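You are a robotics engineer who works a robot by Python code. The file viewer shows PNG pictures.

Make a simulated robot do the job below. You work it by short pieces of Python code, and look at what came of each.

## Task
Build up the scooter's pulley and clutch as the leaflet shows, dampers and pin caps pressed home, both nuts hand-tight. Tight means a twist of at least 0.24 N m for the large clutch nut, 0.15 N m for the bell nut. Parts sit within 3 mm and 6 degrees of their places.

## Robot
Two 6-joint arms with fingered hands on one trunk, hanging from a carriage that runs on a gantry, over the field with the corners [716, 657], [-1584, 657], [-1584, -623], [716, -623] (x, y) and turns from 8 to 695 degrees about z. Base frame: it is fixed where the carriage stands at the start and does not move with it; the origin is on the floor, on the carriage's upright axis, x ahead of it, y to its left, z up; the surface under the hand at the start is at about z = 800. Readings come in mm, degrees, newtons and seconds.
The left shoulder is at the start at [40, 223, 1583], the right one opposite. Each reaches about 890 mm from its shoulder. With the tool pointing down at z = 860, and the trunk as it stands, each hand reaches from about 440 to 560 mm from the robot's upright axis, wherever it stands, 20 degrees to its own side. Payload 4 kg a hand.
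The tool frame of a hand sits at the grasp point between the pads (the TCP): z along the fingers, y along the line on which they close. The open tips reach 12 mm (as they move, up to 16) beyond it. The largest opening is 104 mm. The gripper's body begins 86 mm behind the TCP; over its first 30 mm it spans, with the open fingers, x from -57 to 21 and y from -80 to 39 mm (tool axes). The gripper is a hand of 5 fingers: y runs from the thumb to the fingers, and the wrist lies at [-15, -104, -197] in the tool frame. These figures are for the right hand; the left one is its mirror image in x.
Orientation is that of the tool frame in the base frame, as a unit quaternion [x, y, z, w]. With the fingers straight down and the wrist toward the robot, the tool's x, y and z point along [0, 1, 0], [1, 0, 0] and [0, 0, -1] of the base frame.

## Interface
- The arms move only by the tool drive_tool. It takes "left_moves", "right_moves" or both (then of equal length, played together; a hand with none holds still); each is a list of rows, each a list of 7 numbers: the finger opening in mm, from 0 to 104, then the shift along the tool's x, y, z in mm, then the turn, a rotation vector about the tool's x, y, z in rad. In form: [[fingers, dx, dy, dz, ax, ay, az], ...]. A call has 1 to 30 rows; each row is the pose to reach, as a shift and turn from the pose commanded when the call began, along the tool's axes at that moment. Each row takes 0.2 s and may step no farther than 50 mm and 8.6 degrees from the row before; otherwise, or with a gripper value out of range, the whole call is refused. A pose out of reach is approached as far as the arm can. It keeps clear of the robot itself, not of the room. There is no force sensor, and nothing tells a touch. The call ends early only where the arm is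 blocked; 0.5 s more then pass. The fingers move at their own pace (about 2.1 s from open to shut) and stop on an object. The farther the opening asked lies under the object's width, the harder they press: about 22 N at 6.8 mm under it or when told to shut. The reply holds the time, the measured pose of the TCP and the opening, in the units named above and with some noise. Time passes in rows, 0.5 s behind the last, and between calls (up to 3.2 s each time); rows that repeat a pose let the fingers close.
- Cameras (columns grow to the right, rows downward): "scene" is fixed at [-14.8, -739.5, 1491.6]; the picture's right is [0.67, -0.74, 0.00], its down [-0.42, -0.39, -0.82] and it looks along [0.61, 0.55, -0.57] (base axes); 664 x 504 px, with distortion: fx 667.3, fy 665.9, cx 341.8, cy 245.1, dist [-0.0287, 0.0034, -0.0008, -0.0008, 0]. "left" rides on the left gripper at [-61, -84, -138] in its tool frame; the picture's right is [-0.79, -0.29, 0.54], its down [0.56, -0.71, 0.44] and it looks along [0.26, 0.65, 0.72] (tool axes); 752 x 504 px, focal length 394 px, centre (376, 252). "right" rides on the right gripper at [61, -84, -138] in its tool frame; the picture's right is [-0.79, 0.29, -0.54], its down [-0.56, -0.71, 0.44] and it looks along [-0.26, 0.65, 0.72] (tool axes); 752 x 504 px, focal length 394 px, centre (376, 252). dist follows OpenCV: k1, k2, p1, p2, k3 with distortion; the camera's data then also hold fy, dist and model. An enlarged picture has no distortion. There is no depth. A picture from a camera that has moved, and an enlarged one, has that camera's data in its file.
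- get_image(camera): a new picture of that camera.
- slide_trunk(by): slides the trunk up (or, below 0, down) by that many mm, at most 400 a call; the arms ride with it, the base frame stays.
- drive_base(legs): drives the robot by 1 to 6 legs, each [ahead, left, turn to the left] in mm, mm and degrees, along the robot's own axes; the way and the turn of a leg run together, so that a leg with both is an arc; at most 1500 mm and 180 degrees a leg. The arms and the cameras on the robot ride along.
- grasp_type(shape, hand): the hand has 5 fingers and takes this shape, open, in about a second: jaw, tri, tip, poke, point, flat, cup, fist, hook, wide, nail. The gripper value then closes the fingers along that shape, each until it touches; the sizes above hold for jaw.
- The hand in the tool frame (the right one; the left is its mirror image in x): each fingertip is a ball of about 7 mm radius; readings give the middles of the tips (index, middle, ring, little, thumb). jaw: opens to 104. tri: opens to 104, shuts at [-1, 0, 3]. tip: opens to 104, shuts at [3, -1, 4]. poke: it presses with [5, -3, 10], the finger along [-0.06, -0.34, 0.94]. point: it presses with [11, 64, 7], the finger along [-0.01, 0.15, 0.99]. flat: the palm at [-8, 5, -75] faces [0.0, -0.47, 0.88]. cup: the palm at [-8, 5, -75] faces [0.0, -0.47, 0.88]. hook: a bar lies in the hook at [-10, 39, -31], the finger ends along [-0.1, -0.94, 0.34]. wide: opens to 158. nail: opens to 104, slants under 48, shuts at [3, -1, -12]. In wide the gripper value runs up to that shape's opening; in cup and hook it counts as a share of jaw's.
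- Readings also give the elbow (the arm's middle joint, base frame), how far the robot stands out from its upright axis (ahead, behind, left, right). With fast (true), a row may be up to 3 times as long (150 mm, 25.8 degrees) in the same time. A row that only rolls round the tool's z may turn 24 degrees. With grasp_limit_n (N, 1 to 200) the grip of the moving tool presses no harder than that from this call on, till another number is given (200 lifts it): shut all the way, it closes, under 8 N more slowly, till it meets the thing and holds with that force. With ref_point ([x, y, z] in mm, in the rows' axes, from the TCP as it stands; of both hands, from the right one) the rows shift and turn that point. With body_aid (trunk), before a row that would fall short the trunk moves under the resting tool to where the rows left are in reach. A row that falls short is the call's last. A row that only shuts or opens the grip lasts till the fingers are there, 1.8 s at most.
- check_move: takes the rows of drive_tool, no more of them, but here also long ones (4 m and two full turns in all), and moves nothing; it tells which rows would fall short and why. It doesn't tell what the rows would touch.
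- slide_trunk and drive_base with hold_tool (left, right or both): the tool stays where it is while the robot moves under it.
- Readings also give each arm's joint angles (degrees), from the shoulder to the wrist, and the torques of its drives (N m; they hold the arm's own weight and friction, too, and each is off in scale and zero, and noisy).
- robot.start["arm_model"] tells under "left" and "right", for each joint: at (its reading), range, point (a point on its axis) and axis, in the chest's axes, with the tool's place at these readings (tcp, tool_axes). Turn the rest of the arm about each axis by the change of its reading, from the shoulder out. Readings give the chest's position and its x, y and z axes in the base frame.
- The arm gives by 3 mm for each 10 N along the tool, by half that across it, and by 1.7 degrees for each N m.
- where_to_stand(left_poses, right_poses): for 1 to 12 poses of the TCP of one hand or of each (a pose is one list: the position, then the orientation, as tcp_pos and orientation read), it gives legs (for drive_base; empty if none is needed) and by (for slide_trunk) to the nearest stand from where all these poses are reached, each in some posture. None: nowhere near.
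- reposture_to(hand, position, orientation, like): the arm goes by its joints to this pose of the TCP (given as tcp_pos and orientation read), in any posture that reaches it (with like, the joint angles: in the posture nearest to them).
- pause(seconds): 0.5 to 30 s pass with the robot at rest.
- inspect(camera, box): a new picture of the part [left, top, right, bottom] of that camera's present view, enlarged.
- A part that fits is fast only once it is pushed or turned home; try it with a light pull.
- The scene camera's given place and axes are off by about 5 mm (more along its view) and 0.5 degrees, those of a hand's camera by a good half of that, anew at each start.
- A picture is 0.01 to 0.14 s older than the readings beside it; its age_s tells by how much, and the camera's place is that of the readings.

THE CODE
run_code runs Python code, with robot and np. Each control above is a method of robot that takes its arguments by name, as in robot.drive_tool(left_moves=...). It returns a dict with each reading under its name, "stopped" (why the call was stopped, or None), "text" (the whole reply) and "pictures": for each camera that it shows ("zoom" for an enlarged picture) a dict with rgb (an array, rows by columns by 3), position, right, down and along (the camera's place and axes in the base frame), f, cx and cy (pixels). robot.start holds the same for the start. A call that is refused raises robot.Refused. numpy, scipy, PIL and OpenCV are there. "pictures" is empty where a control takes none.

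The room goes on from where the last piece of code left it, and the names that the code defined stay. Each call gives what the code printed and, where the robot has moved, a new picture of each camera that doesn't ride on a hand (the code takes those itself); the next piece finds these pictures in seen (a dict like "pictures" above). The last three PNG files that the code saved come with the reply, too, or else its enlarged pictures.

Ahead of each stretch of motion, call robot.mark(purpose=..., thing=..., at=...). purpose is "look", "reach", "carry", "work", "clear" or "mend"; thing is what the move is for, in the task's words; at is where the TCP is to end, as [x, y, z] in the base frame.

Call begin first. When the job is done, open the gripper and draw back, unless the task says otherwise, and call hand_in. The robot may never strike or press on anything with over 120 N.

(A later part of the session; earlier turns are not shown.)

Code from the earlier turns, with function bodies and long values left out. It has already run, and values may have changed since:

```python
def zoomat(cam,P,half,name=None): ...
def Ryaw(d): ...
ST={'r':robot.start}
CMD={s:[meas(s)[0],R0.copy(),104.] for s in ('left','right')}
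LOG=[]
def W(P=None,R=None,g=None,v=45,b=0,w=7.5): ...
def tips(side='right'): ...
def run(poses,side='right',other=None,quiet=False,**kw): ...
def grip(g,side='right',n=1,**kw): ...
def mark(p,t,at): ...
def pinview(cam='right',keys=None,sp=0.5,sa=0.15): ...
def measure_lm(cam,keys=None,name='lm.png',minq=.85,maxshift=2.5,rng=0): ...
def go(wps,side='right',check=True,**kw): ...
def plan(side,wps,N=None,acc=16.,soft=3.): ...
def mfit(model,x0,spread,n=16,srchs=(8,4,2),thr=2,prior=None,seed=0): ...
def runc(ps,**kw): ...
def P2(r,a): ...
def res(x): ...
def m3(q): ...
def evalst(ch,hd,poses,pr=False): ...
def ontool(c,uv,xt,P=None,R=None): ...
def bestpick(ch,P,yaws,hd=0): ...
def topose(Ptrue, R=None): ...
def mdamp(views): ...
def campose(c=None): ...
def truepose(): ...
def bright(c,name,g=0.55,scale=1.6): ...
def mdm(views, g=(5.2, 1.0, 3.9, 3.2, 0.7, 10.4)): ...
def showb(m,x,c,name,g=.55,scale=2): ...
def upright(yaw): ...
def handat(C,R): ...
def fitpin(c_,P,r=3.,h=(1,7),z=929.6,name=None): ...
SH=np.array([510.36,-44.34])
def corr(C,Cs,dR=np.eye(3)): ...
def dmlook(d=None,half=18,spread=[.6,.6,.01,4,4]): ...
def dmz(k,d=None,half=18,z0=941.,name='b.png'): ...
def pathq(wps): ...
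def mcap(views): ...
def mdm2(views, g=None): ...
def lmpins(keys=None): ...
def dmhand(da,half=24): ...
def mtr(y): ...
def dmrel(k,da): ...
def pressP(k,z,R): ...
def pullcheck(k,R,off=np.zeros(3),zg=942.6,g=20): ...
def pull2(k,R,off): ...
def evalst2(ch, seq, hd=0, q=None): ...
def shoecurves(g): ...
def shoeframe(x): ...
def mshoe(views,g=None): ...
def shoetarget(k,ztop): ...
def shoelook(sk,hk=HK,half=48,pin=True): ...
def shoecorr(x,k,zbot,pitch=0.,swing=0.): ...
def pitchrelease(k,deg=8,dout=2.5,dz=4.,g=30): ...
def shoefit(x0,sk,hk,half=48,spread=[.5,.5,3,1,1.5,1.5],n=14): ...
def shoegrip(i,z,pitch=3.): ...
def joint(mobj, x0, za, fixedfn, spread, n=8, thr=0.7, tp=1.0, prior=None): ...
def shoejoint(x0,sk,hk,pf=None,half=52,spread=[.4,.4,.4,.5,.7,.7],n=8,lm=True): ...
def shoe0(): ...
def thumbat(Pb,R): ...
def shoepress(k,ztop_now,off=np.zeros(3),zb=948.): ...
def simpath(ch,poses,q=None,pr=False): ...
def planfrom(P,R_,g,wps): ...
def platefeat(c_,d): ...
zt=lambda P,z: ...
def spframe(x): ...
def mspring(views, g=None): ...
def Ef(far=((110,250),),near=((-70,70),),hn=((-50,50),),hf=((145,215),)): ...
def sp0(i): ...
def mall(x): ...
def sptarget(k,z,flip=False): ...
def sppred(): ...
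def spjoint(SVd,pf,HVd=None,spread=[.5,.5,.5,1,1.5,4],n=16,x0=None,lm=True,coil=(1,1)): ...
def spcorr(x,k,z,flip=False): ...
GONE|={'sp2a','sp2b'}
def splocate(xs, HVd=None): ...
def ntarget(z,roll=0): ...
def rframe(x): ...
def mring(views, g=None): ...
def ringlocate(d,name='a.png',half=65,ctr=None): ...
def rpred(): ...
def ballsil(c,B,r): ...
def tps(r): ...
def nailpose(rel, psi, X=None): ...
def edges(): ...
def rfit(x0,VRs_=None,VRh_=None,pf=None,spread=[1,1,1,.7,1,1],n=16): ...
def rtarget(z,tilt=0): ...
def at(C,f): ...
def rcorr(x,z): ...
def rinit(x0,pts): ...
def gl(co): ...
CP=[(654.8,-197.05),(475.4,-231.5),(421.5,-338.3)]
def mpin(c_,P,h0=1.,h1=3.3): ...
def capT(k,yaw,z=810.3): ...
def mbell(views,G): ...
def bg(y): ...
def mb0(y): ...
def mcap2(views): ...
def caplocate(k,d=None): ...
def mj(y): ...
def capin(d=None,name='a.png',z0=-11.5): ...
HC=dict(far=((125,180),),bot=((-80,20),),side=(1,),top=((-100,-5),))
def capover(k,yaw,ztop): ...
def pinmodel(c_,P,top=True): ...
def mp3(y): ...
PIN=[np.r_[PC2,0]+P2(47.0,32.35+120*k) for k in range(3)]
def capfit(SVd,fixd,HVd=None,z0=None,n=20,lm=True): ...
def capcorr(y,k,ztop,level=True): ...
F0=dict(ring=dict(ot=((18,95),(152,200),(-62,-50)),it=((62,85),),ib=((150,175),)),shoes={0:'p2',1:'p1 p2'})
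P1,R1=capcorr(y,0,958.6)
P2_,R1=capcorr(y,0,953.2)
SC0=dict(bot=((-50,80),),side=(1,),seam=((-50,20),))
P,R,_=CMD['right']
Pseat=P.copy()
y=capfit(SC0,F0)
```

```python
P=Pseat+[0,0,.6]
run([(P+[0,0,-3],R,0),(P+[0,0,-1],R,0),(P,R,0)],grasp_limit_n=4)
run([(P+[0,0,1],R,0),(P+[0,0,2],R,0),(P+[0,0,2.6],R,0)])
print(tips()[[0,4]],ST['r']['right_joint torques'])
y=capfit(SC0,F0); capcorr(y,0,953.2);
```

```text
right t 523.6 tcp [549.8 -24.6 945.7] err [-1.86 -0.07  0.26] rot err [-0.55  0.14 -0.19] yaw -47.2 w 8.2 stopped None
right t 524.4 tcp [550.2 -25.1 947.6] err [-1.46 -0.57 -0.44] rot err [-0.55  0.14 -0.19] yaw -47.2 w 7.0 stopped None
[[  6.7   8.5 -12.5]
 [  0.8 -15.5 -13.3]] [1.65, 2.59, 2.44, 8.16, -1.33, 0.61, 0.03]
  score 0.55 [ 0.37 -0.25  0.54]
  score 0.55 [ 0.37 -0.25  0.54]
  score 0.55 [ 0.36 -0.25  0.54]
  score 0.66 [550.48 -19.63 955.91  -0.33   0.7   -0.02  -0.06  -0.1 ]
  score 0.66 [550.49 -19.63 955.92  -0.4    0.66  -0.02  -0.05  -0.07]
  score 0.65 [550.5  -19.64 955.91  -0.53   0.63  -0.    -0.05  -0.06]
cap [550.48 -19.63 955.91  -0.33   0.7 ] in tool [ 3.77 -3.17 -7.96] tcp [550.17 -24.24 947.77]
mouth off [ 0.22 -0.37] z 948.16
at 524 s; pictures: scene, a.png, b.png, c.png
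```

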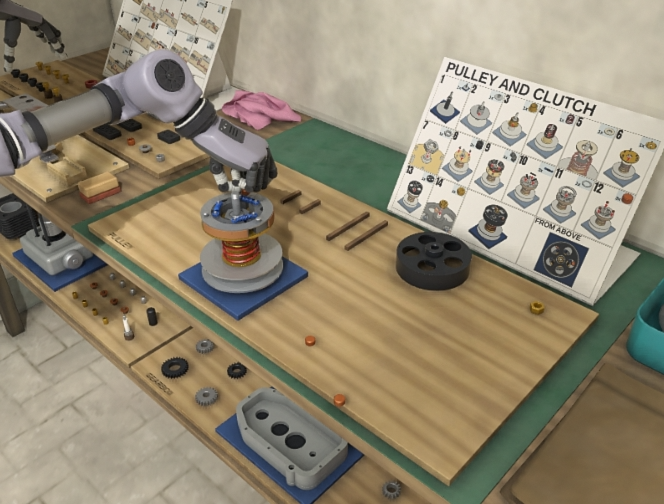

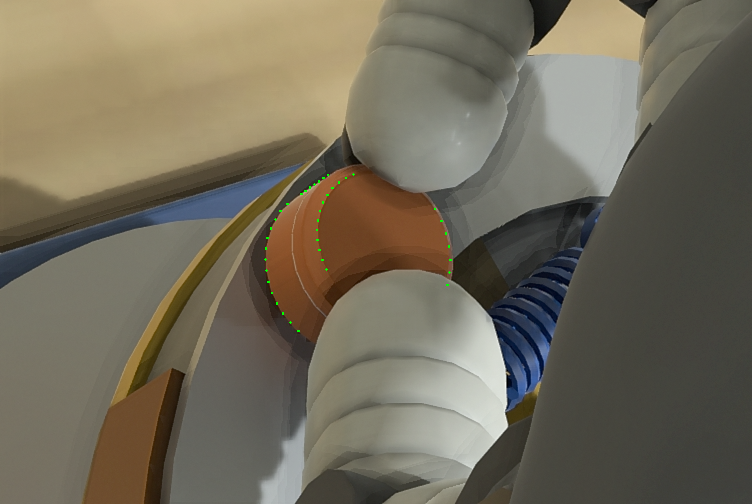

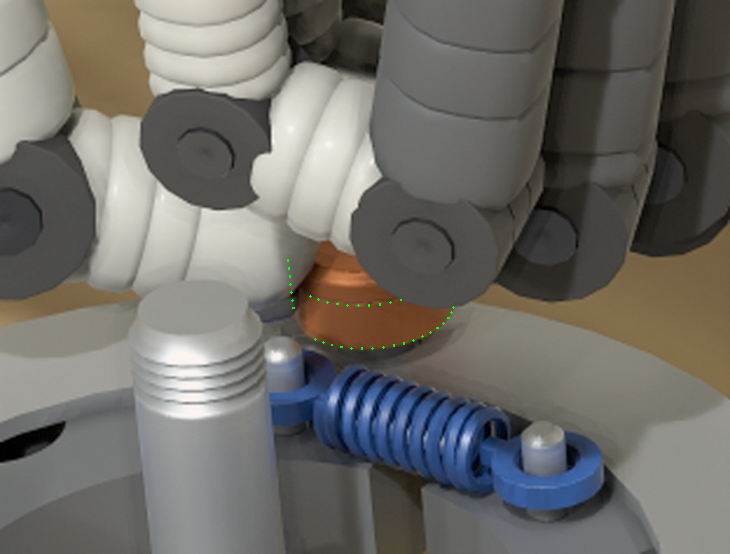

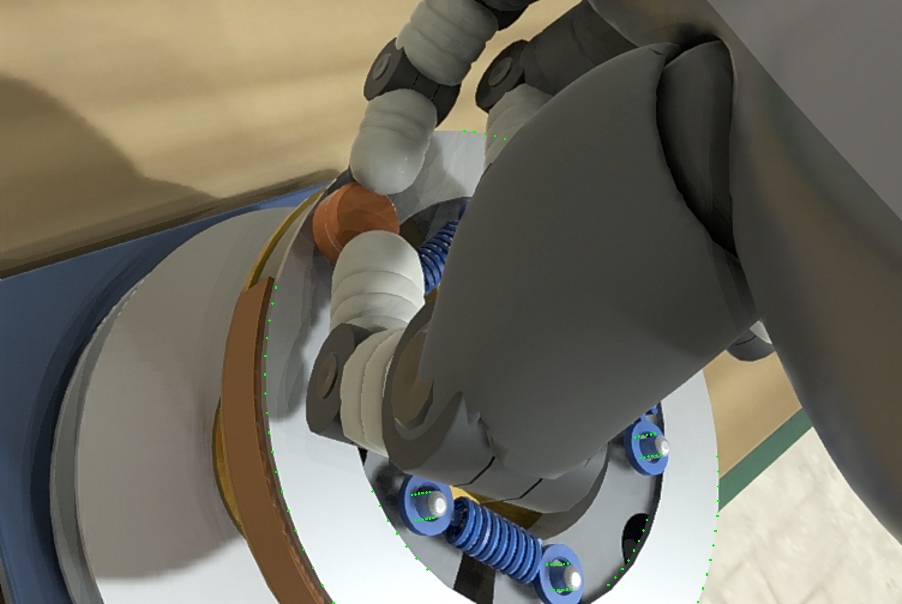

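```python
for r_ in LOG[-5:]: print(np.array(r_['right_fingertips'])[1:4].tolist())
P,R,_=CMD['right']; Ru=Ryaw(-47); dR=Ru@R.T
Pa,_=corr(y[:3],np.r_[PIN[0][:2],958.8],dR)
run([(P+[0,0,1.5],R,0),(P+[0,0,2.8],R,0),(Pa,Ru,0),(Pa,Ru,0)],grasp_limit_n=10)
y=capfit(dict(bot=((-70,80),),side=(1,),seam=((-50,20),)),F0); capcorr(y,0,953.2);
```

```text
[[-9.4, -1.9, -57.6], [-27.0, -4.8, -65.5], [-43.6, -7.8, -69.3]]
[[-9.4, -1.9, -57.6], [-25.9, -4.0, -65.7], [-42.3, -6.6, -71.4]]
[[-9.4, -1.9, -57.6], [-25.9, -4.0, -65.7], [-43.9, -7.3, -70.2]]
[[-9.4, -1.9, -57.6], [-26.7, -4.7, -64.1], [-43.9, -7.3, -70.2]]
[[-10.4, -3.0, -55.1], [-26.3, -5.2, -62.9], [-42.8, -7.9, -68.5]]
right t 525.5 tcp [549.4 -25.9 951.6] err [-1.75 -1.28  0.44] rot err [-0.08  0.21 -0.08] yaw -47.1 w 6.3 stopped None
view r266 1 [ 0.18  0.07  0.02  0.   -0.01  0.04] rms 0.004656737069954023
  score 0.58 [ 0.77 -0.04  0.41]
  score 0.58 [ 0.77 -0.04  0.41]
  score 0.58 [ 0.74 -0.01  0.43]
  score 0.65 [550.47 -19.52 958.2    1.78   2.76   0.06   0.03   0.08]
  score 0.65 [550.47 -19.52 958.2    1.73   2.76   0.06   0.04   0.08]
  score 0.64 [550.48 -19.52 958.2    1.63   2.91   0.08   0.05   0.11]
cap [550.47 -19.52 958.2    1.78   2.76] in tool [ 3.66 -3.   -7.72] tcp [549.81 -24.23 950.49]
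mouth off [-0.08 -0.54] z 950.47
at 525 s; pictures: scene, a.png, b.png, c.png
```

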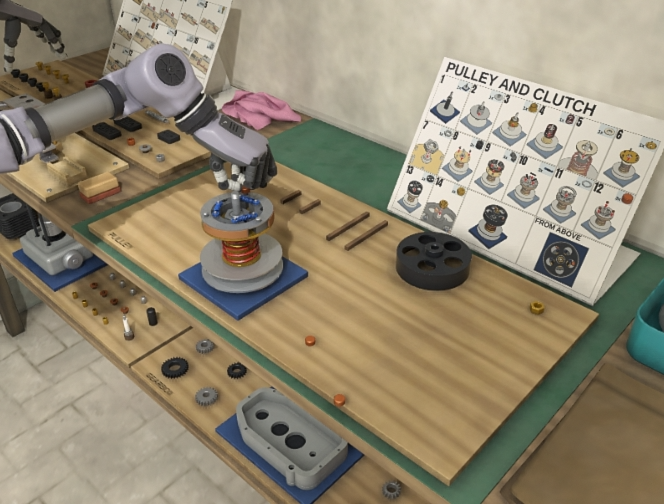

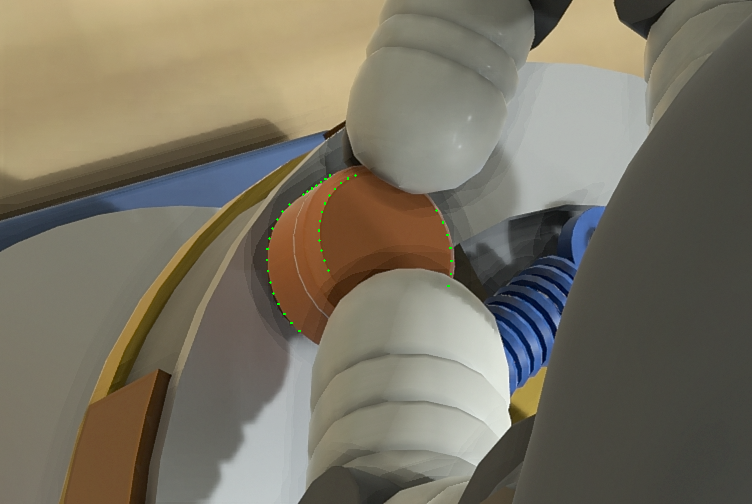

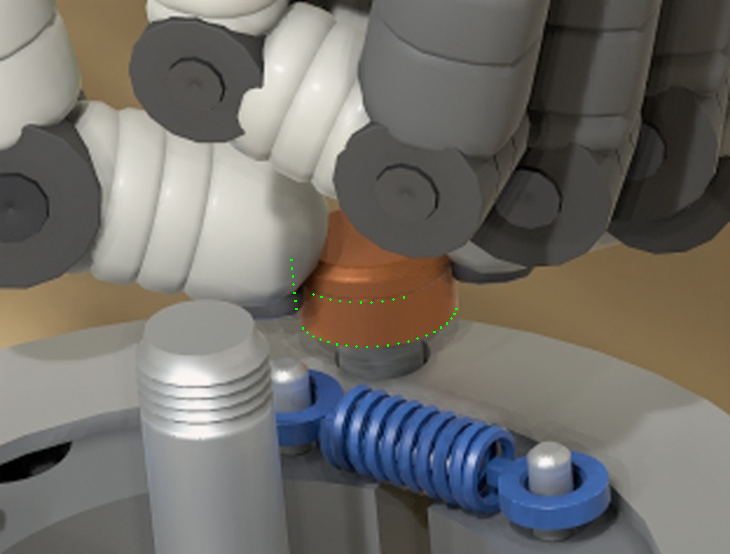

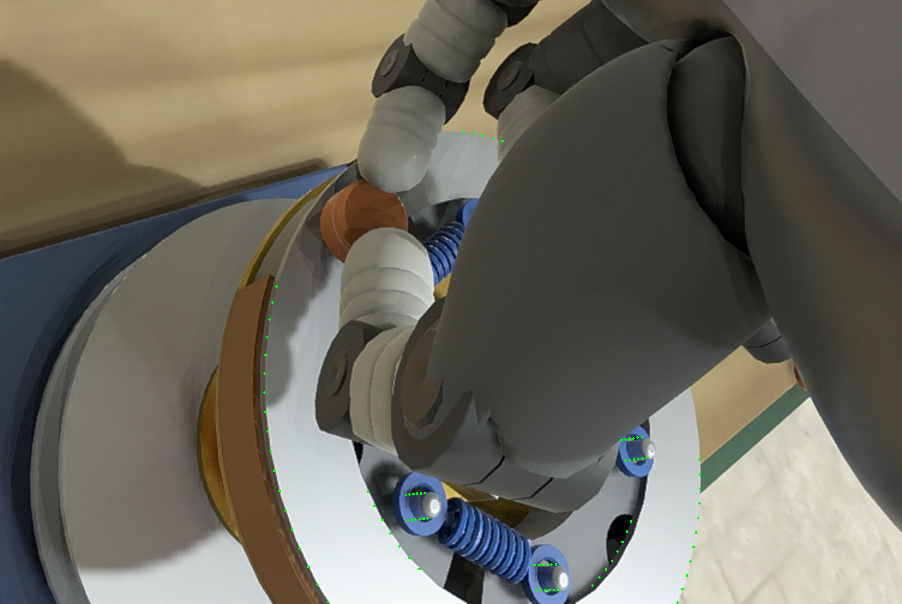

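```python
Pseat,R=capcorr(y,0,953.1,level=False)
run([(Pseat+[0,0,4],R,0),(Pseat+[0,0,2.3],R,0),(Pseat+[0,0,1],R,0)],quiet=True)
run([(Pseat+[0,0,-d_],R,0) for d_ in (1,3.5,6,8,9.3)],grasp_limit_n=21)
print(tips()[[0,4]],ST['r']['right_joint torques'])
y=capfit(SC0,F0); capcorr(y,0,953.2);
```

```text
mouth off [-0.08 -0.54] z 950.47
right t 527.5 tcp [550.7 -25.1 944.8] err [-0.53 -1.02  8.06] rot err [-0.06 -0.15  0.07] yaw -46.9 w 8.1 stopped None
[[  7.6   7.1 -12.3]
 [ -0.1 -16.7 -13.3]] [-1.24, 0.89, 1.76, 1.34, 0.88, 0.26, 0.06]
  score 0.58 [ 1.04 -0.16  0.58]
  score 0.58 [ 1.04 -0.17  0.58]
  score 0.57 [ 1.05 -0.16  0.58]
  score 0.60 [550.65 -19.74 953.66   0.15   0.01   0.24   0.06   0.2 ]
  score 0.60 [550.64 -19.73 953.66   0.17  -0.04   0.23   0.06   0.2 ]
  score 0.60 [550.65 -19.74 953.66   0.13   0.01   0.24   0.06   0.2 ]
cap [550.65 -19.74 953.66   0.15   0.01] in tool [ 3.09 -3.88 -9.  ] tcp [551.06 -24.69 944.66]
mouth off [ 0.32 -0.39] z 945.91
at 528 s; pictures: scene, a.png, b.png, c.png
```

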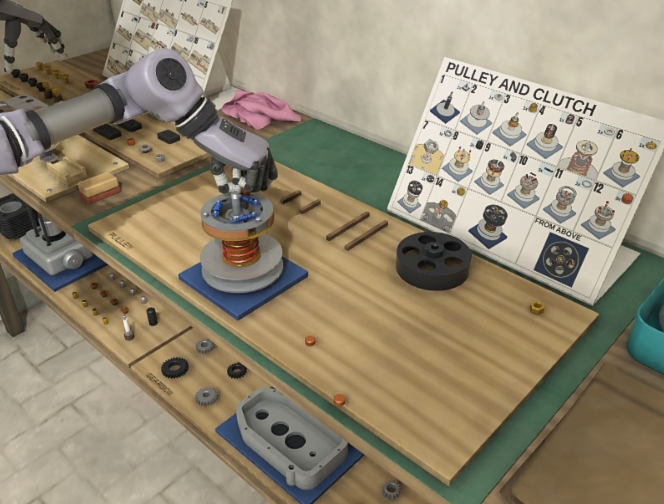

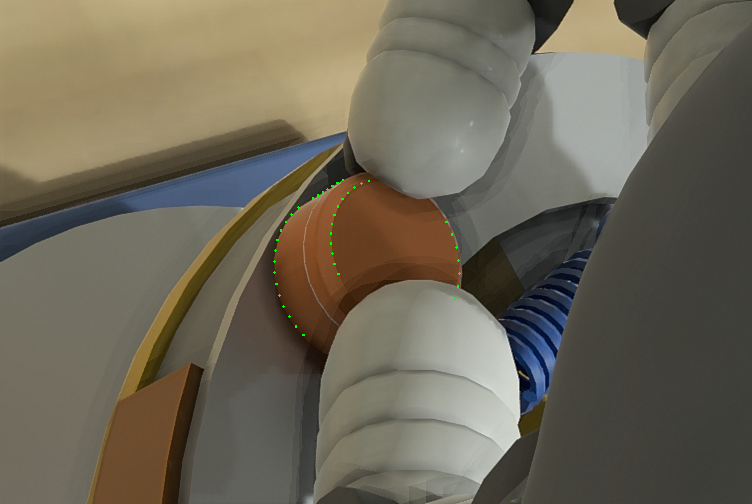

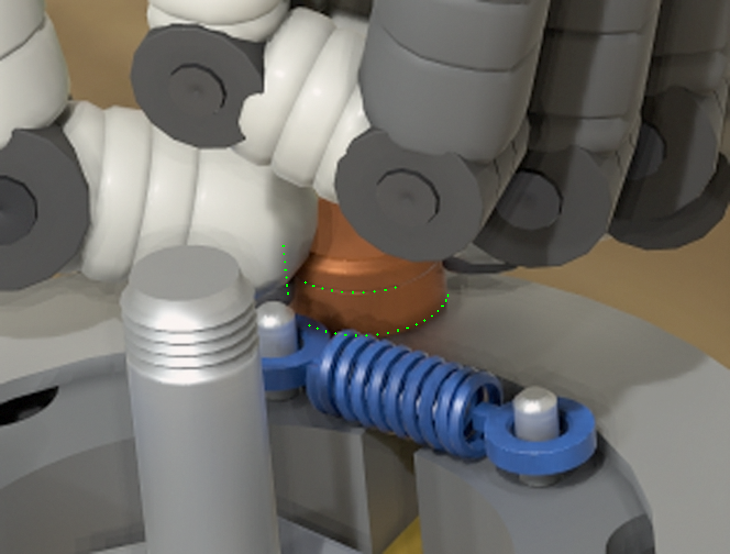

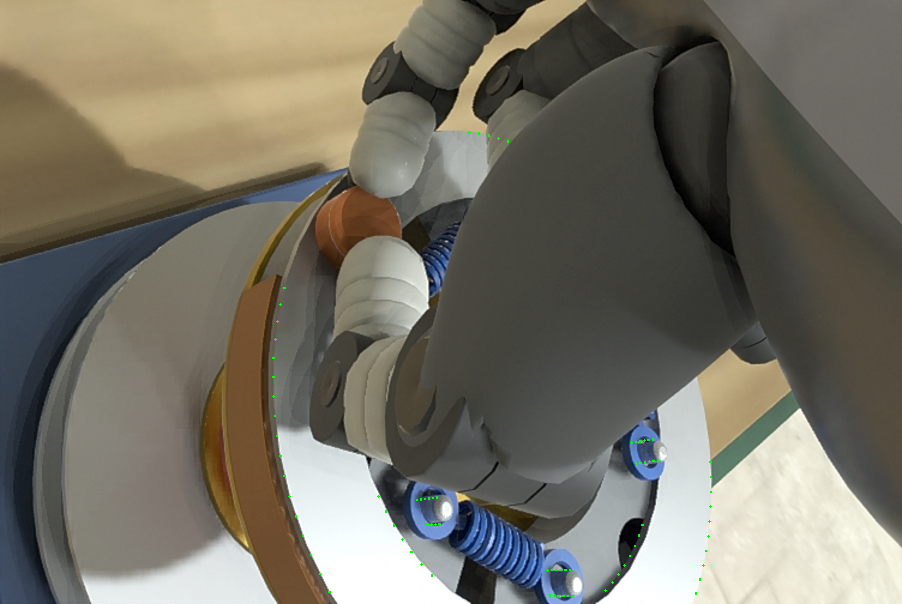

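```python
P=Pseat+[0,0,-.5]
run([(P+[0,0,-6],R,0),(P+[0,0,-3],R,0),(P+[0,0,-.5],R,0),(P+[0,0,1.5],R,0),(P+[0,0,3],R,0),(P+[0,0,3.8],R,0)],grasp_limit_n=4)
print(tips()[[0,4]],ST['r']['right_joint torques'])
y=capfit(SC0,F0); capcorr(y,0,953.2);
```

```text
right t 529.0 tcp [550.6 -24.2 947.1] err [-0.63 -0.12 -2.24] rot err [ 0.06  0.15 -0.04] yaw -47.0 w 4.0 stopped None
[[  6.7   7.7 -11.4]
 [ -0.5 -14.1 -11.9]] [2.5, 2.42, 1.8, 9.85, -1.85, 0.86, 0.11]
view r269 1 [ 0.46  0.28 -0.19  0.05 -0.    0.14] rms 0.012794012434804915
  score 0.55 [ 1.2   0.1  -0.29]
  score 0.55 [ 1.22  0.14 -0.24]
  score 0.55 [ 1.23  0.14 -0.21]
  score 0.61 [550.1  -18.34 955.32   0.74   0.2    0.02   0.04   0.06]
  score 0.60 [550.21 -18.38 955.28   0.79   0.2    0.11   0.09   0.16]
  score 0.59 [550.18 -18.37 955.29   0.68   0.19   0.09   0.08   0.14]
cap [550.1  -18.34 955.32   0.74   0.2 ] in tool [ 3.96 -3.92 -8.56] tcp [549.83 -23.91 946.77]
mouth off [-0.31  0.99] z 947.57
at 529 s; pictures: scene, a.png, b.png, c.png
```

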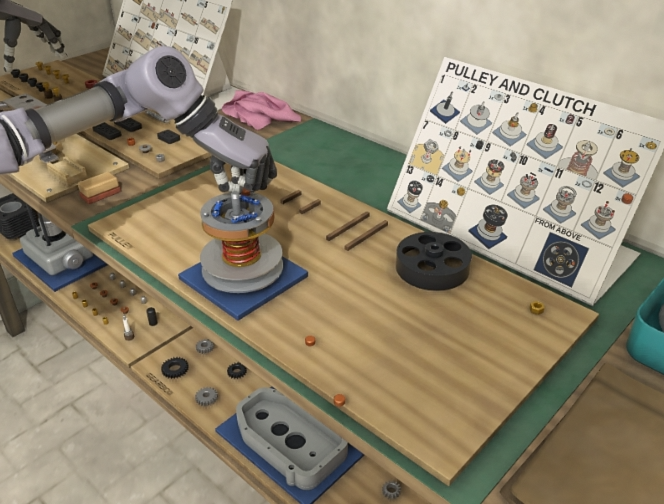

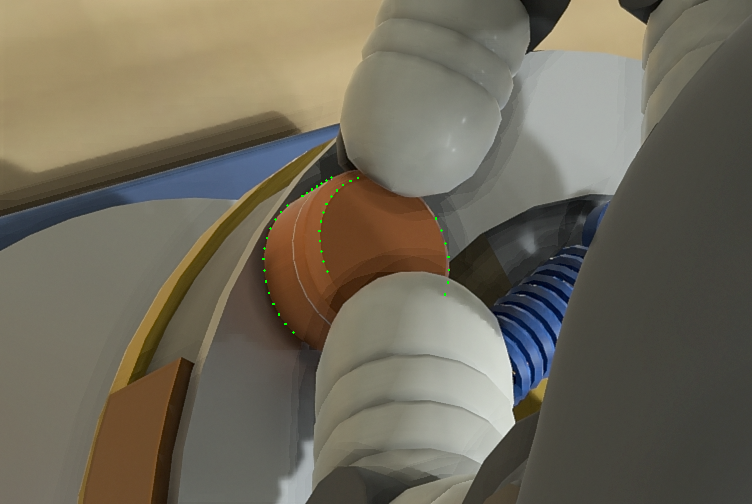

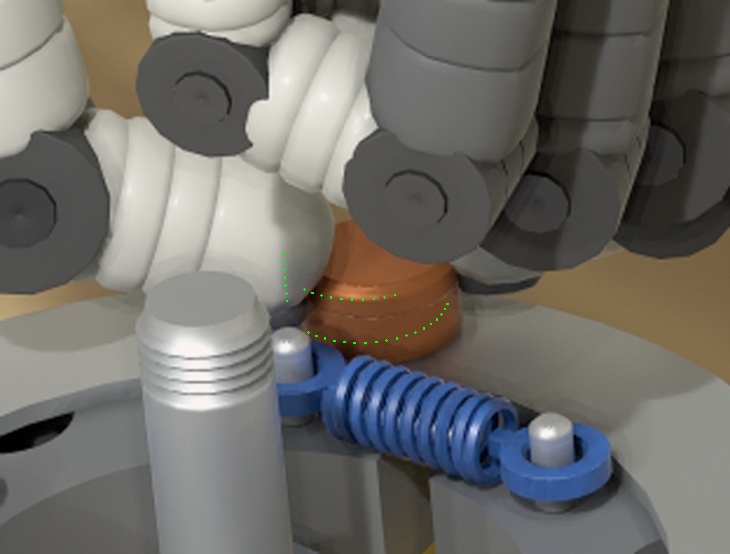

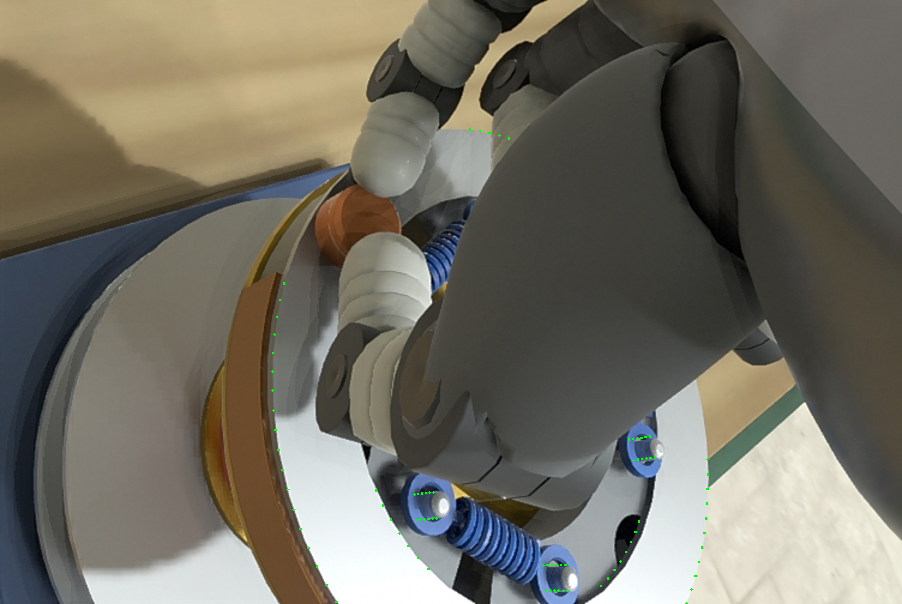

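```python
P,R,_=CMD['right']
mark('clear','first pin cap',P+[12,-18,30])
run([(P+[0,0,-1.5],R,12),(P+[0,0,-1.5],R,23),(P,R,26)],quiet=True)
go([W(P+[1,-1,14],R,26,v=10,b=5),W(P+[16,-26,34],Ryaw(-42),26,v=22)])
zb=zoomat('scene',np.r_[PIN[0][:2],950],16)
m=mcap2([(zb,dict(bot=((-15,80),),side=(0,1),top=((110,250),),seam=((-40,70),)))])
y=mfit(m,np.r_[PIN[0][:2],953.6,0,0],[.3,.3,.7,1,1],n=16,thr=.7,prior=[.3,.3,9,9,9]); showb(m,y,zb,'b.png',g=.8,scale=1.3)
```

```text
right t 532.4 tcp [565.7 -49.8 983.6] err [-1.53  0.28  0.26] rot err [-0.15  0.06 -0.25] yaw -42.2 w 25.3 stopped None
  score 0.73 [550.77 -19.46 953.54   0.53  -0.32]
  score 0.73 [550.92 -19.26 953.4    0.46  -0.31]
  score 0.73 [550.61 -19.68 953.7    0.53  -0.34]
at 532 s; pictures: scene, b.png
```

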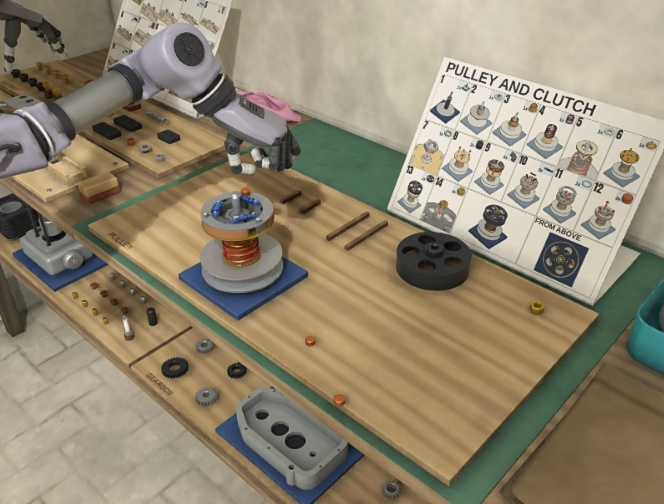

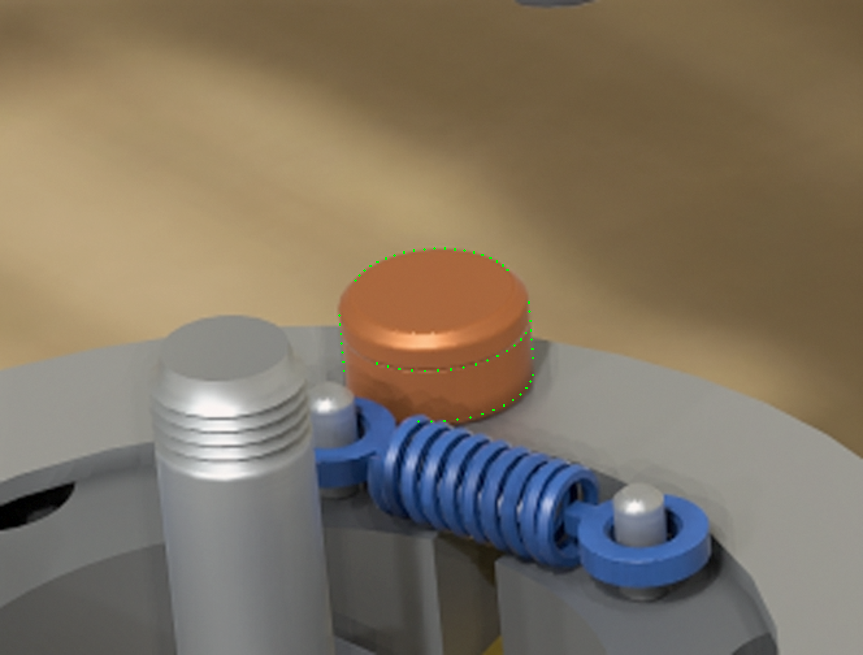

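```python
CIH=np.array([3.7,-2.6,0])
Tc,Rc=capT(1,0)
mark('reach','second pin cap',Tc); GONE.add('cap2') if isinstance(GONE,set) else GONE.append('cap2')
ps=plan('right',[W([535,-160,975],Ryaw(-25),26,v=45,b=50),W(Tc+[6,8,65],Ryaw(-4),26,v=45,b=30),W(Tc+[1.3,.3,13],Rc,26,v=22)])
for p in ps: print(np.round(p[0]),end=' ')
runc(ps)
if measure_lm('right',name=None,maxshift=4,rng=3,minq=.93): pinview(sp=.8,sa=.12)
zb=zoomat('scene',[*CP[1],820],20); m=mcap2([(zb,dict(bot=((-80,80),),side=(0,1),top=((110,250),),seam=((-60,60),)))])
y=mfit(lambda y:m(np.r_[y,821.4,0,0]),np.array(CP[1]),[1,1],n=12,thr=.7); showb(m,np.r_[y,821.4,0,0],zb,'b.png',g=.8,scale=1); CP[1]=tuple(y)
Pt,Rt=caplocate(1)
```

```text
[565. -57. 983.] [559. -79. 981.] [ 548. -116.  978.] [ 533. -155.  966.] [ 517. -184.  940.] [ 500. -206.  906.] [ 488. -222.  880.] [ 483. -229.  860.] [ 481. -232.  840.] [ 480. -234.  830.] [ 479. -235.  825.] [ 479. -235.  823.] right t 535.3 tcp [ 478.1 -236.1  822.8] err [-1.2 -1.2 -0.5] rot err [-0.41  0.08  0.  ] yaw -0.0 w 25.3 stopped None
  score 0.63 [ 475.71 -231.15]
  score 0.63 [ 475.7  -231.15]
  score 0.62 [ 475.7  -231.15]
  score 0.89 [ 0.61  0.11 -2.28]
  score 0.89 [ 0.62  0.11 -2.29]
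  score 0.89 [ 0.62  0.1  -2.3 ]
tcp [ 477.72 -235.88  822.21] cap top in tool [ 4.74 -2.    0.79] [[8.0, 19.3, -12.3], [-0.4, -21.1, -12.9]]
at 535 s; pictures: scene, b.png, a.png
```

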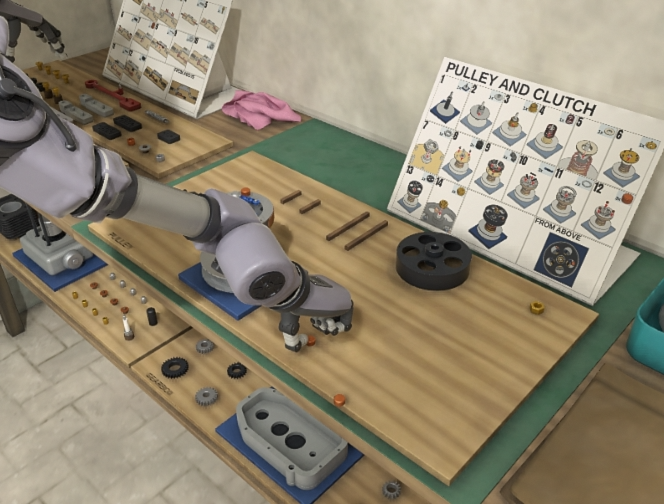

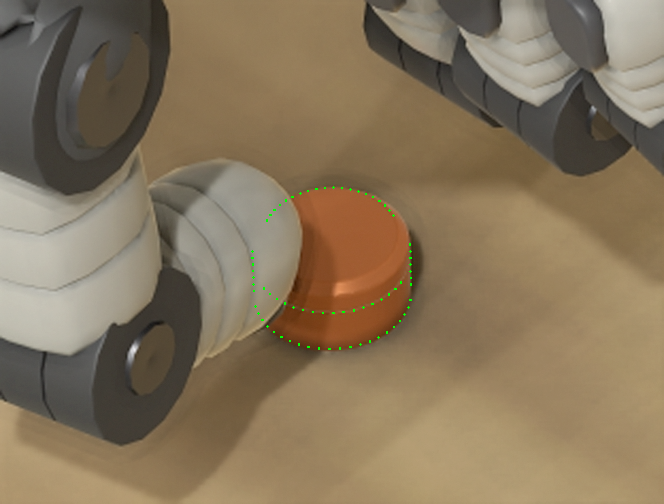

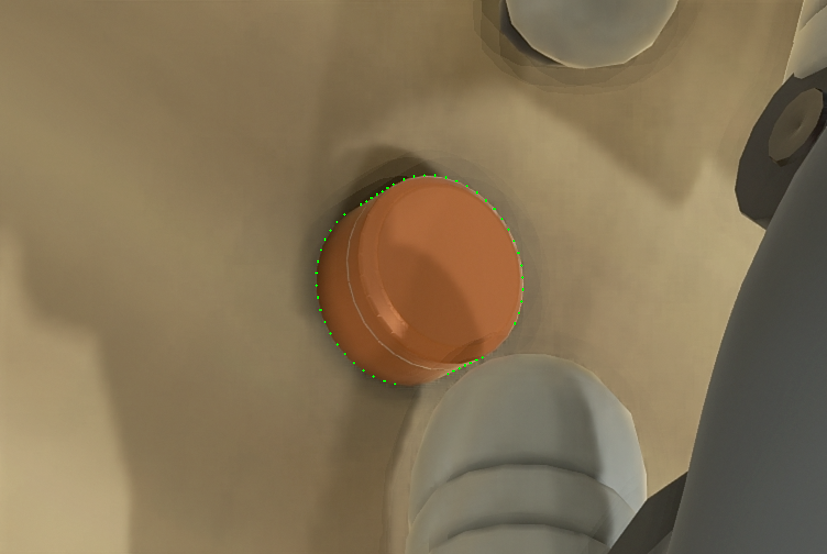

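```python
def cappick(k,R):
    Tt=np.r_[CP[k],0]-R@np.array([4.1,-3.1,0]); Tt[2]=809.9
    go([W(topose(Tt),R,26,v=5)]); caplocate(k)
cappick(1,Rc)
```

```text
right t 536.4 tcp [ 477.4 -234.4  810.5] err [-2.99 -0.13 -0.49] rot err [-0.32  0.16  0.  ] yaw -0.0 w 25.3 stopped None
  score 0.92 [ 1.33  0.1  -1.49]
  score 0.92 [ 1.32  0.11 -1.47]
  score 0.92 [ 1.33  0.1  -1.48]
tcp [ 478.28 -235.23  809.64] cap top in tool [  4.01  -2.61 -11.78] [[8.0, 19.3, -12.3], [-0.4, -21.1, -12.9]]
at 536 s; pictures: scene, a.png
```

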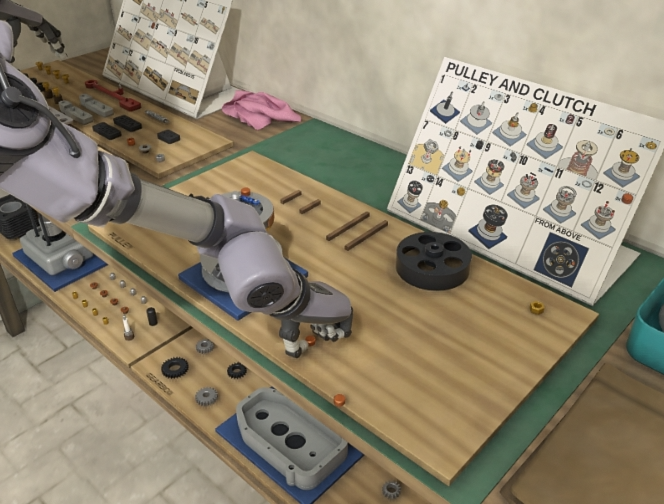

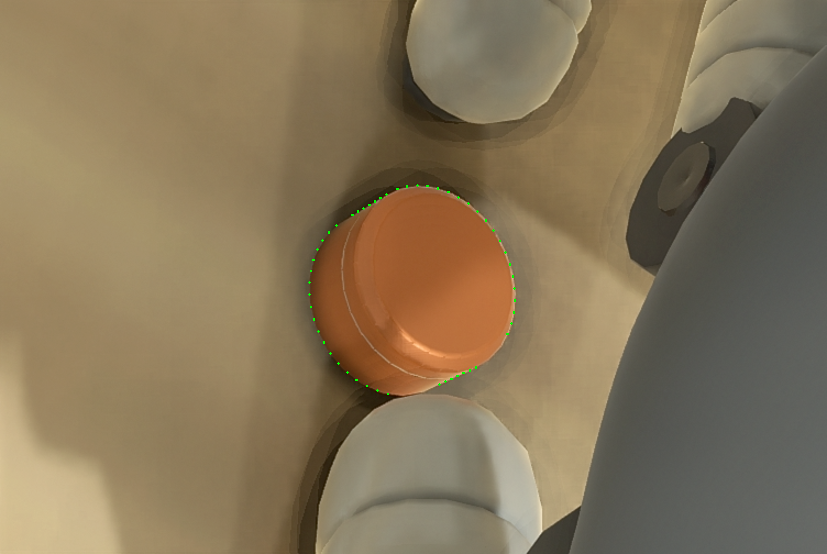

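```python
grip(0,grasp_limit_n=7); print(tips()[[0,4]])
P,R,_=CMD['right']; CI=np.array([3.5,-3.2,-8.8])
PC2=np.array([510.65,-44.5]); PIN=[np.r_[PC2,0]+P2(47.0,32.1+120*k) for k in range(3)]
Ph,Rh=capover(2,-12,961.5); offc=np.array([1.6,.3,0])
mark('carry','second pin cap',Ph-[0,0,8])
ps=plan('right',[W(P+[0,0,8],R,0,v=4,b=3),W(P+[8,25,80],Ryaw(-4),0,v=35,b=30),W([503,-150,966],Ryaw(-10),0,v=38,b=25),W(Ph+offc+[-1,-8,12],Rh,0,v=28,b=8),W(Ph+offc,Rh,0,v=10)])
for p in ps: print(np.round(p[0]),end=' ')
runc(ps); print(tips()[[0,4]])
Pt,Rt=truepose(); X=Pt+Rt@CI; za=zoomat('right',X-[0,0,3],22,'a.png'); zb=zoomat('scene',X-[0,0,5],22,'b.png'); zr_=zoomat('right',(X+np.r_[SH,948])/2,58,'c.png')
```

```text
right t 537.9 tcp [ 477.6 -234.5  811. ] err [-2.79 -0.23  0.01] rot err [-0.32  0.16  0.  ] yaw -0.0 w 8.3 stopped None
[[  7.4   9.1 -12.3]
 [  0.3 -14.5 -12.4]]
[ 480. -234.  814.] [ 480. -234.  818.] [ 481. -232.  827.] [ 484. -224.  849.] [ 487. -212.  881.] [ 492. -193.  911.] [ 498. -171.  940.] [ 504. -147.  962.] [ 511. -122.  965.] [ 515. -106.  964.] [516. -99. 958.] [516. -96. 954.] [516. -95. 953.] right t 540.9 tcp [513.9 -94.4 952.4] err [-2.47  0.86 -0.3 ] rot err [-0.16  0.02 -0.09] yaw -12.1 w 7.4 stopped None
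[[  7.4   8.5 -12.2]
 [  0.3 -14.5 -12.4]]
at 541 s; pictures: scene, a.png, b.png, c.png
```

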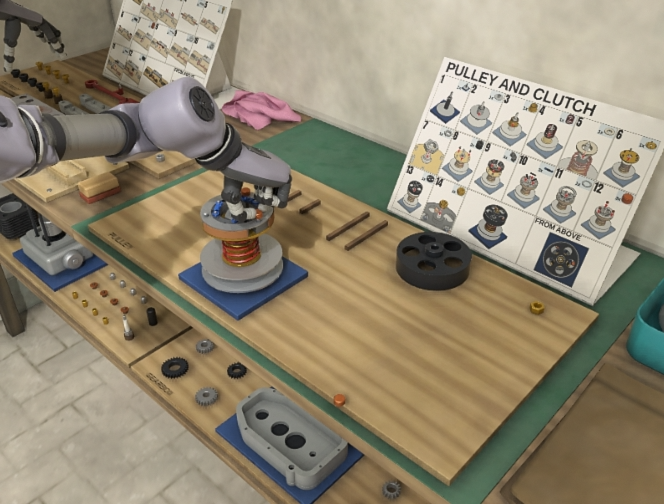

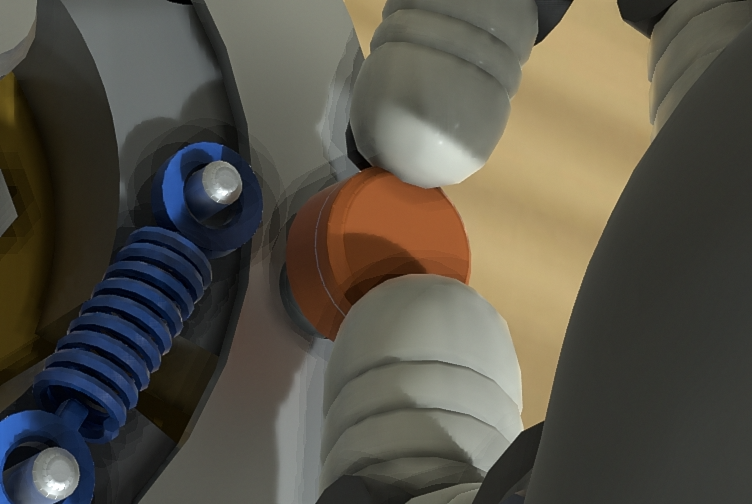

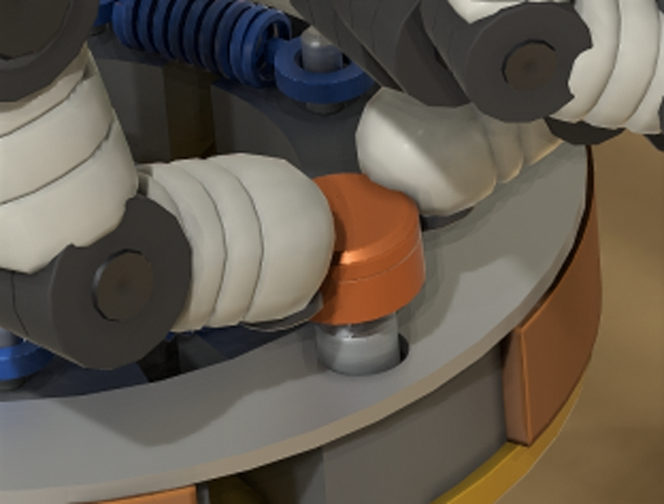

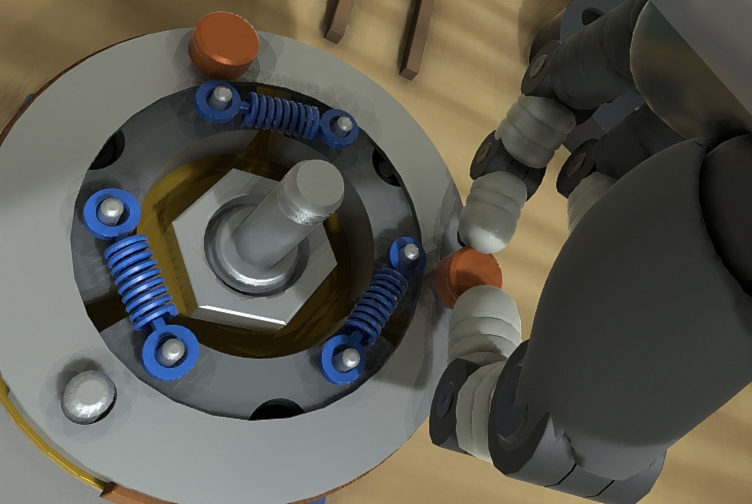

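```python
F2=dict(ring=dict(ot=((-85,-14),(14,55),(140,190)),it=((135,200),)),shoes={0:'i1',1:'i1',2:'i1'},tip=True)
SC2=dict(bot=((-10,85),),side=(0,),seam=((-10,70),))
y=capfit(SC2,F2); print(capcorr(y,2,958.5))
```

```text
view r275 1 [ 0.33  0.2   0.12 -0.    0.   -0.  ] rms 0.009530389375214523
  score 0.71 [ 0.02 -0.31 -0.37]
  score 0.71 [ 0.02 -0.3  -0.36]
  score 0.71 [ 0.02 -0.32 -0.39]
  score 0.71 [511.87 -91.17 961.13  -2.15   0.17   0.01  -0.01  -0.02]
  score 0.71 [511.87 -91.17 961.15  -2.39   0.33   0.01  -0.02  -0.02]
  score 0.71 [511.87 -91.18 961.14  -2.39   0.36   0.01  -0.02  -0.02]
cap [511.87 -91.17 961.13  -2.15   0.17] in tool [ 2.57 -2.83 -8.87] tcp [514.1  -94.28 952.26]
mouth off [-0.21  0.28] z 953.39
(array([516.55, -95.53, 950.  ]), array([[ 0.21,  0.98, -0.04],
       [ 0.98, -0.21,  0.  ],
       [-0.  , -0.04, -1.  ]]))
at 541 s; pictures: a.png, b.png, c.png
```

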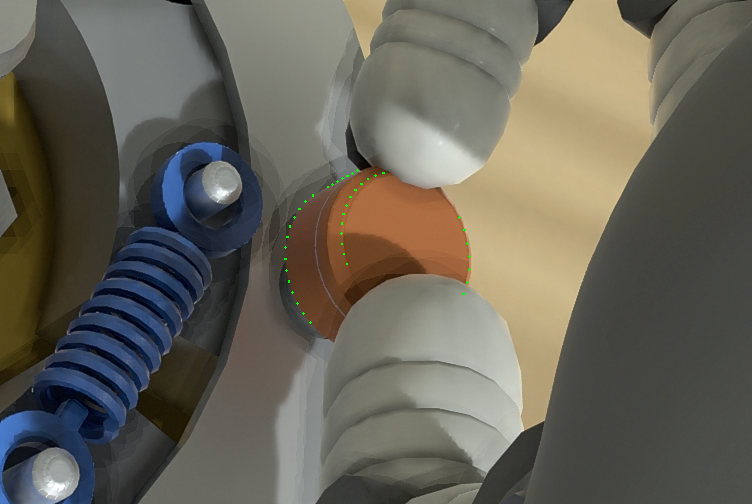

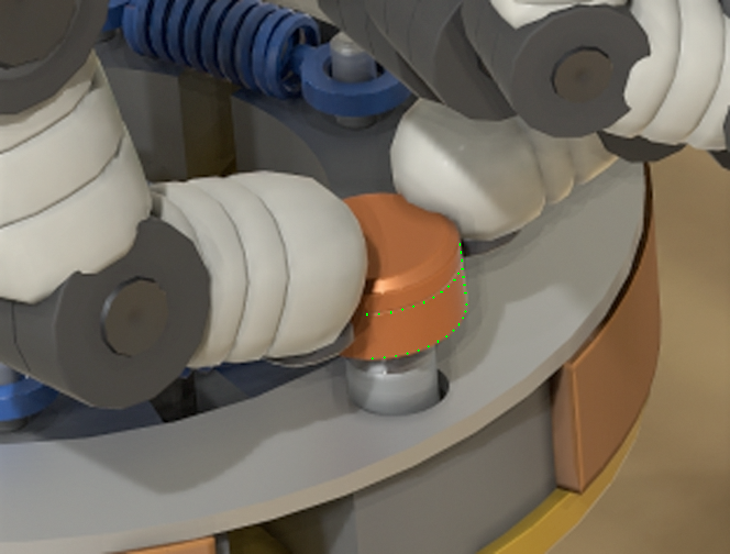

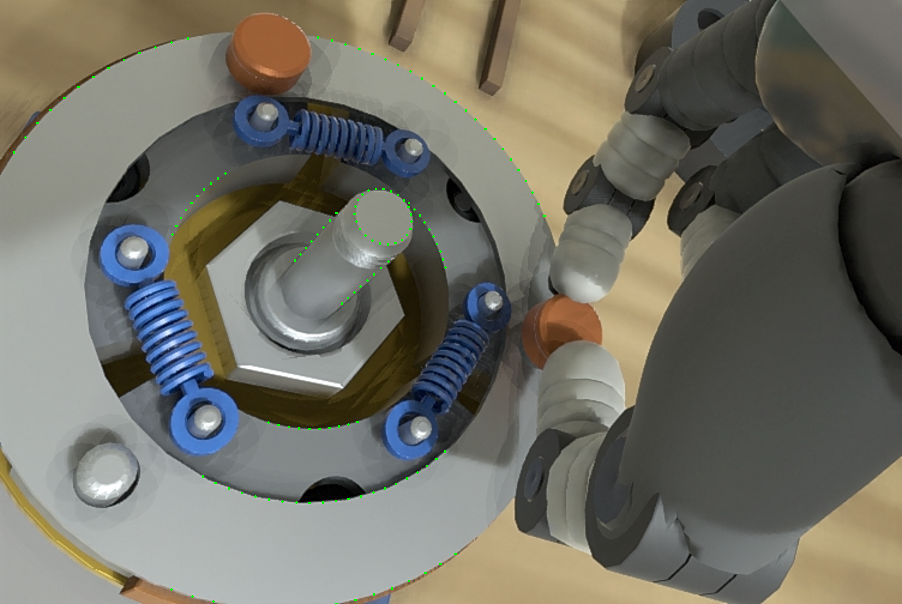

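```python
def cappress(y,k):
    Ps,R=capcorr(y,k,953.6,level=False); mark('work',['first','third','second'][k]+' pin cap',Ps)
    run([(Ps+[0,0,d_],R,0) for d_ in (6,4.3,2.6,1.2)],quiet=True)
    run([(Ps+[0,0,-d_],R,0) for d_ in (1,3.5,6,7.8,8.8)],grasp_limit_n=21)
    print(tips()[[0,4]],ST['r']['right_joint torques']); return Ps
Pseat=cappress(y,2)
y=capfit(SC2,F2); capcorr(y,2,953.6);
```

```text
mouth off [-0.21  0.28] z 953.39
right t 543.1 tcp [516.7 -94.1 942.4] err [0.12 1.44 6.04] rot err [ 0.06 -0.25 -0.02] yaw -12.0 w 8.7 stopped None
[[  7.4   8.5 -12.2]
 [ -2.2 -14.9 -13.9]] [-2.65, 6.23, 1.98, 1.74, 0.19, -0.18, 0.0]
view r277 1 [ 0.17  1.35 -0.1  -0.01  0.    0.  ] rms 0.017706643084932003
  score 0.76 [ 0.01 -0.16 -0.24]
  score 0.76 [ 0.01 -0.15 -0.23]
  score 0.76 [ 0.02 -0.16 -0.25]
  score 0.67 [513.17 -90.7  952.02  -2.82   3.7    0.01  -0.01   0.  ]
  score 0.67 [513.25 -90.76 952.07  -2.32   4.4    0.     0.     0.01]
  score 0.67 [513.15 -90.51 951.85   1.74   3.89   0.01  -0.     0.01]
cap [513.17 -90.7  952.02  -2.82   3.7 ] in tool [ 2.84 -2.92 -8.95] tcp [515.46 -94.11 943.08]
mouth off [1.18 0.27] z 944.29
at 543 s; pictures: scene, a.png, b.png, c.png
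```

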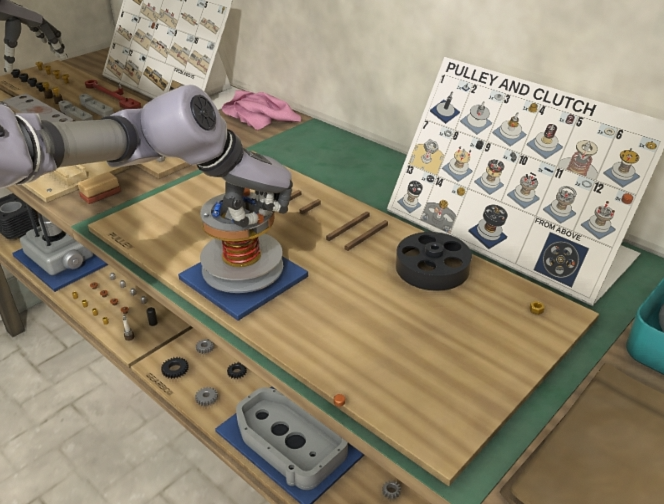

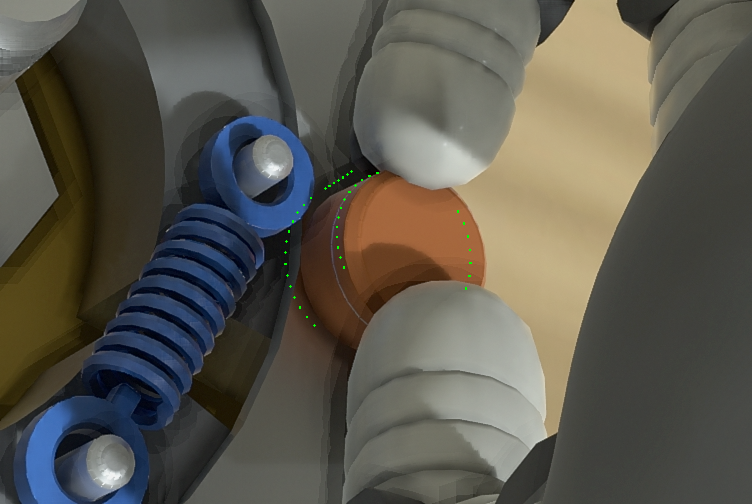

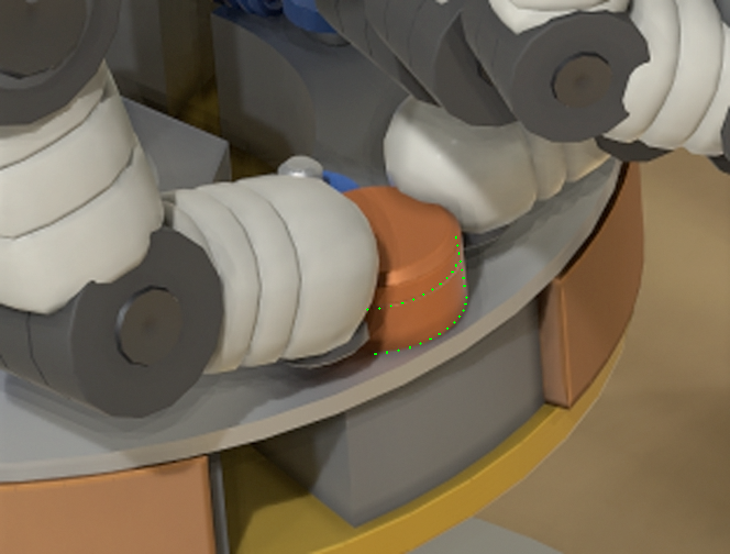

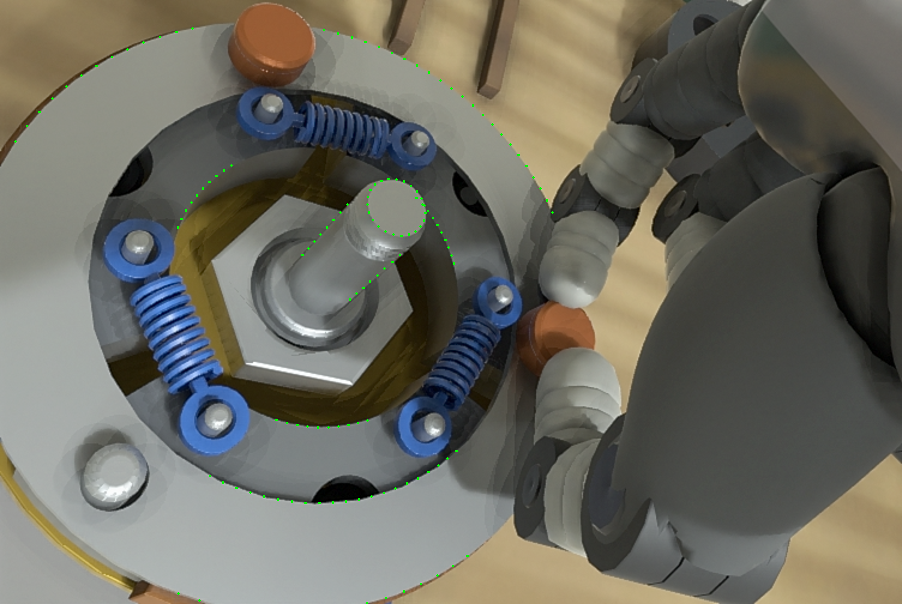

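```python
def capseat(k,SVd,HVd=None):
    X=np.r_[PIN[k][:2],953.6]; za=zoomat('right',X-[0,0,3],22); zb=zoomat('scene',X-[0,0,4],18)
    m=mcap2([(za,HVd or HC)]+([(zb,SVd)] if SVd else []))
    y=mfit(m,np.r_[X,0,0],[.6,.6,1.2,2,2],n=24,thr=.7,prior=[2,2,5,5,5]); showb(m,y,za,'a.png',g=.8,scale=1.); showb(m,y,zb,'b.png',g=.8,scale=1.1)
    Pt,Rt=truepose(); print('cap',y,'in tool',Rt.T@(y[:3]-Pt),'tcp',Pt); return y
y=capseat(2,SC2)
```

```text
score 0.75 [512.8  -91.9  953.1   -2.58  -0.18]
  score 0.73 [512.71 -91.9  953.12  -3.27  -0.39]
  score 0.72 [512.78 -91.87 953.16  -2.56  -0.15]
cap [512.8  -91.9  953.1   -2.58  -0.18] in tool [  1.59  -3.03 -10.03] tcp [515.46 -94.11 943.08]
at 543 s; pictures: a.png, b.png
```

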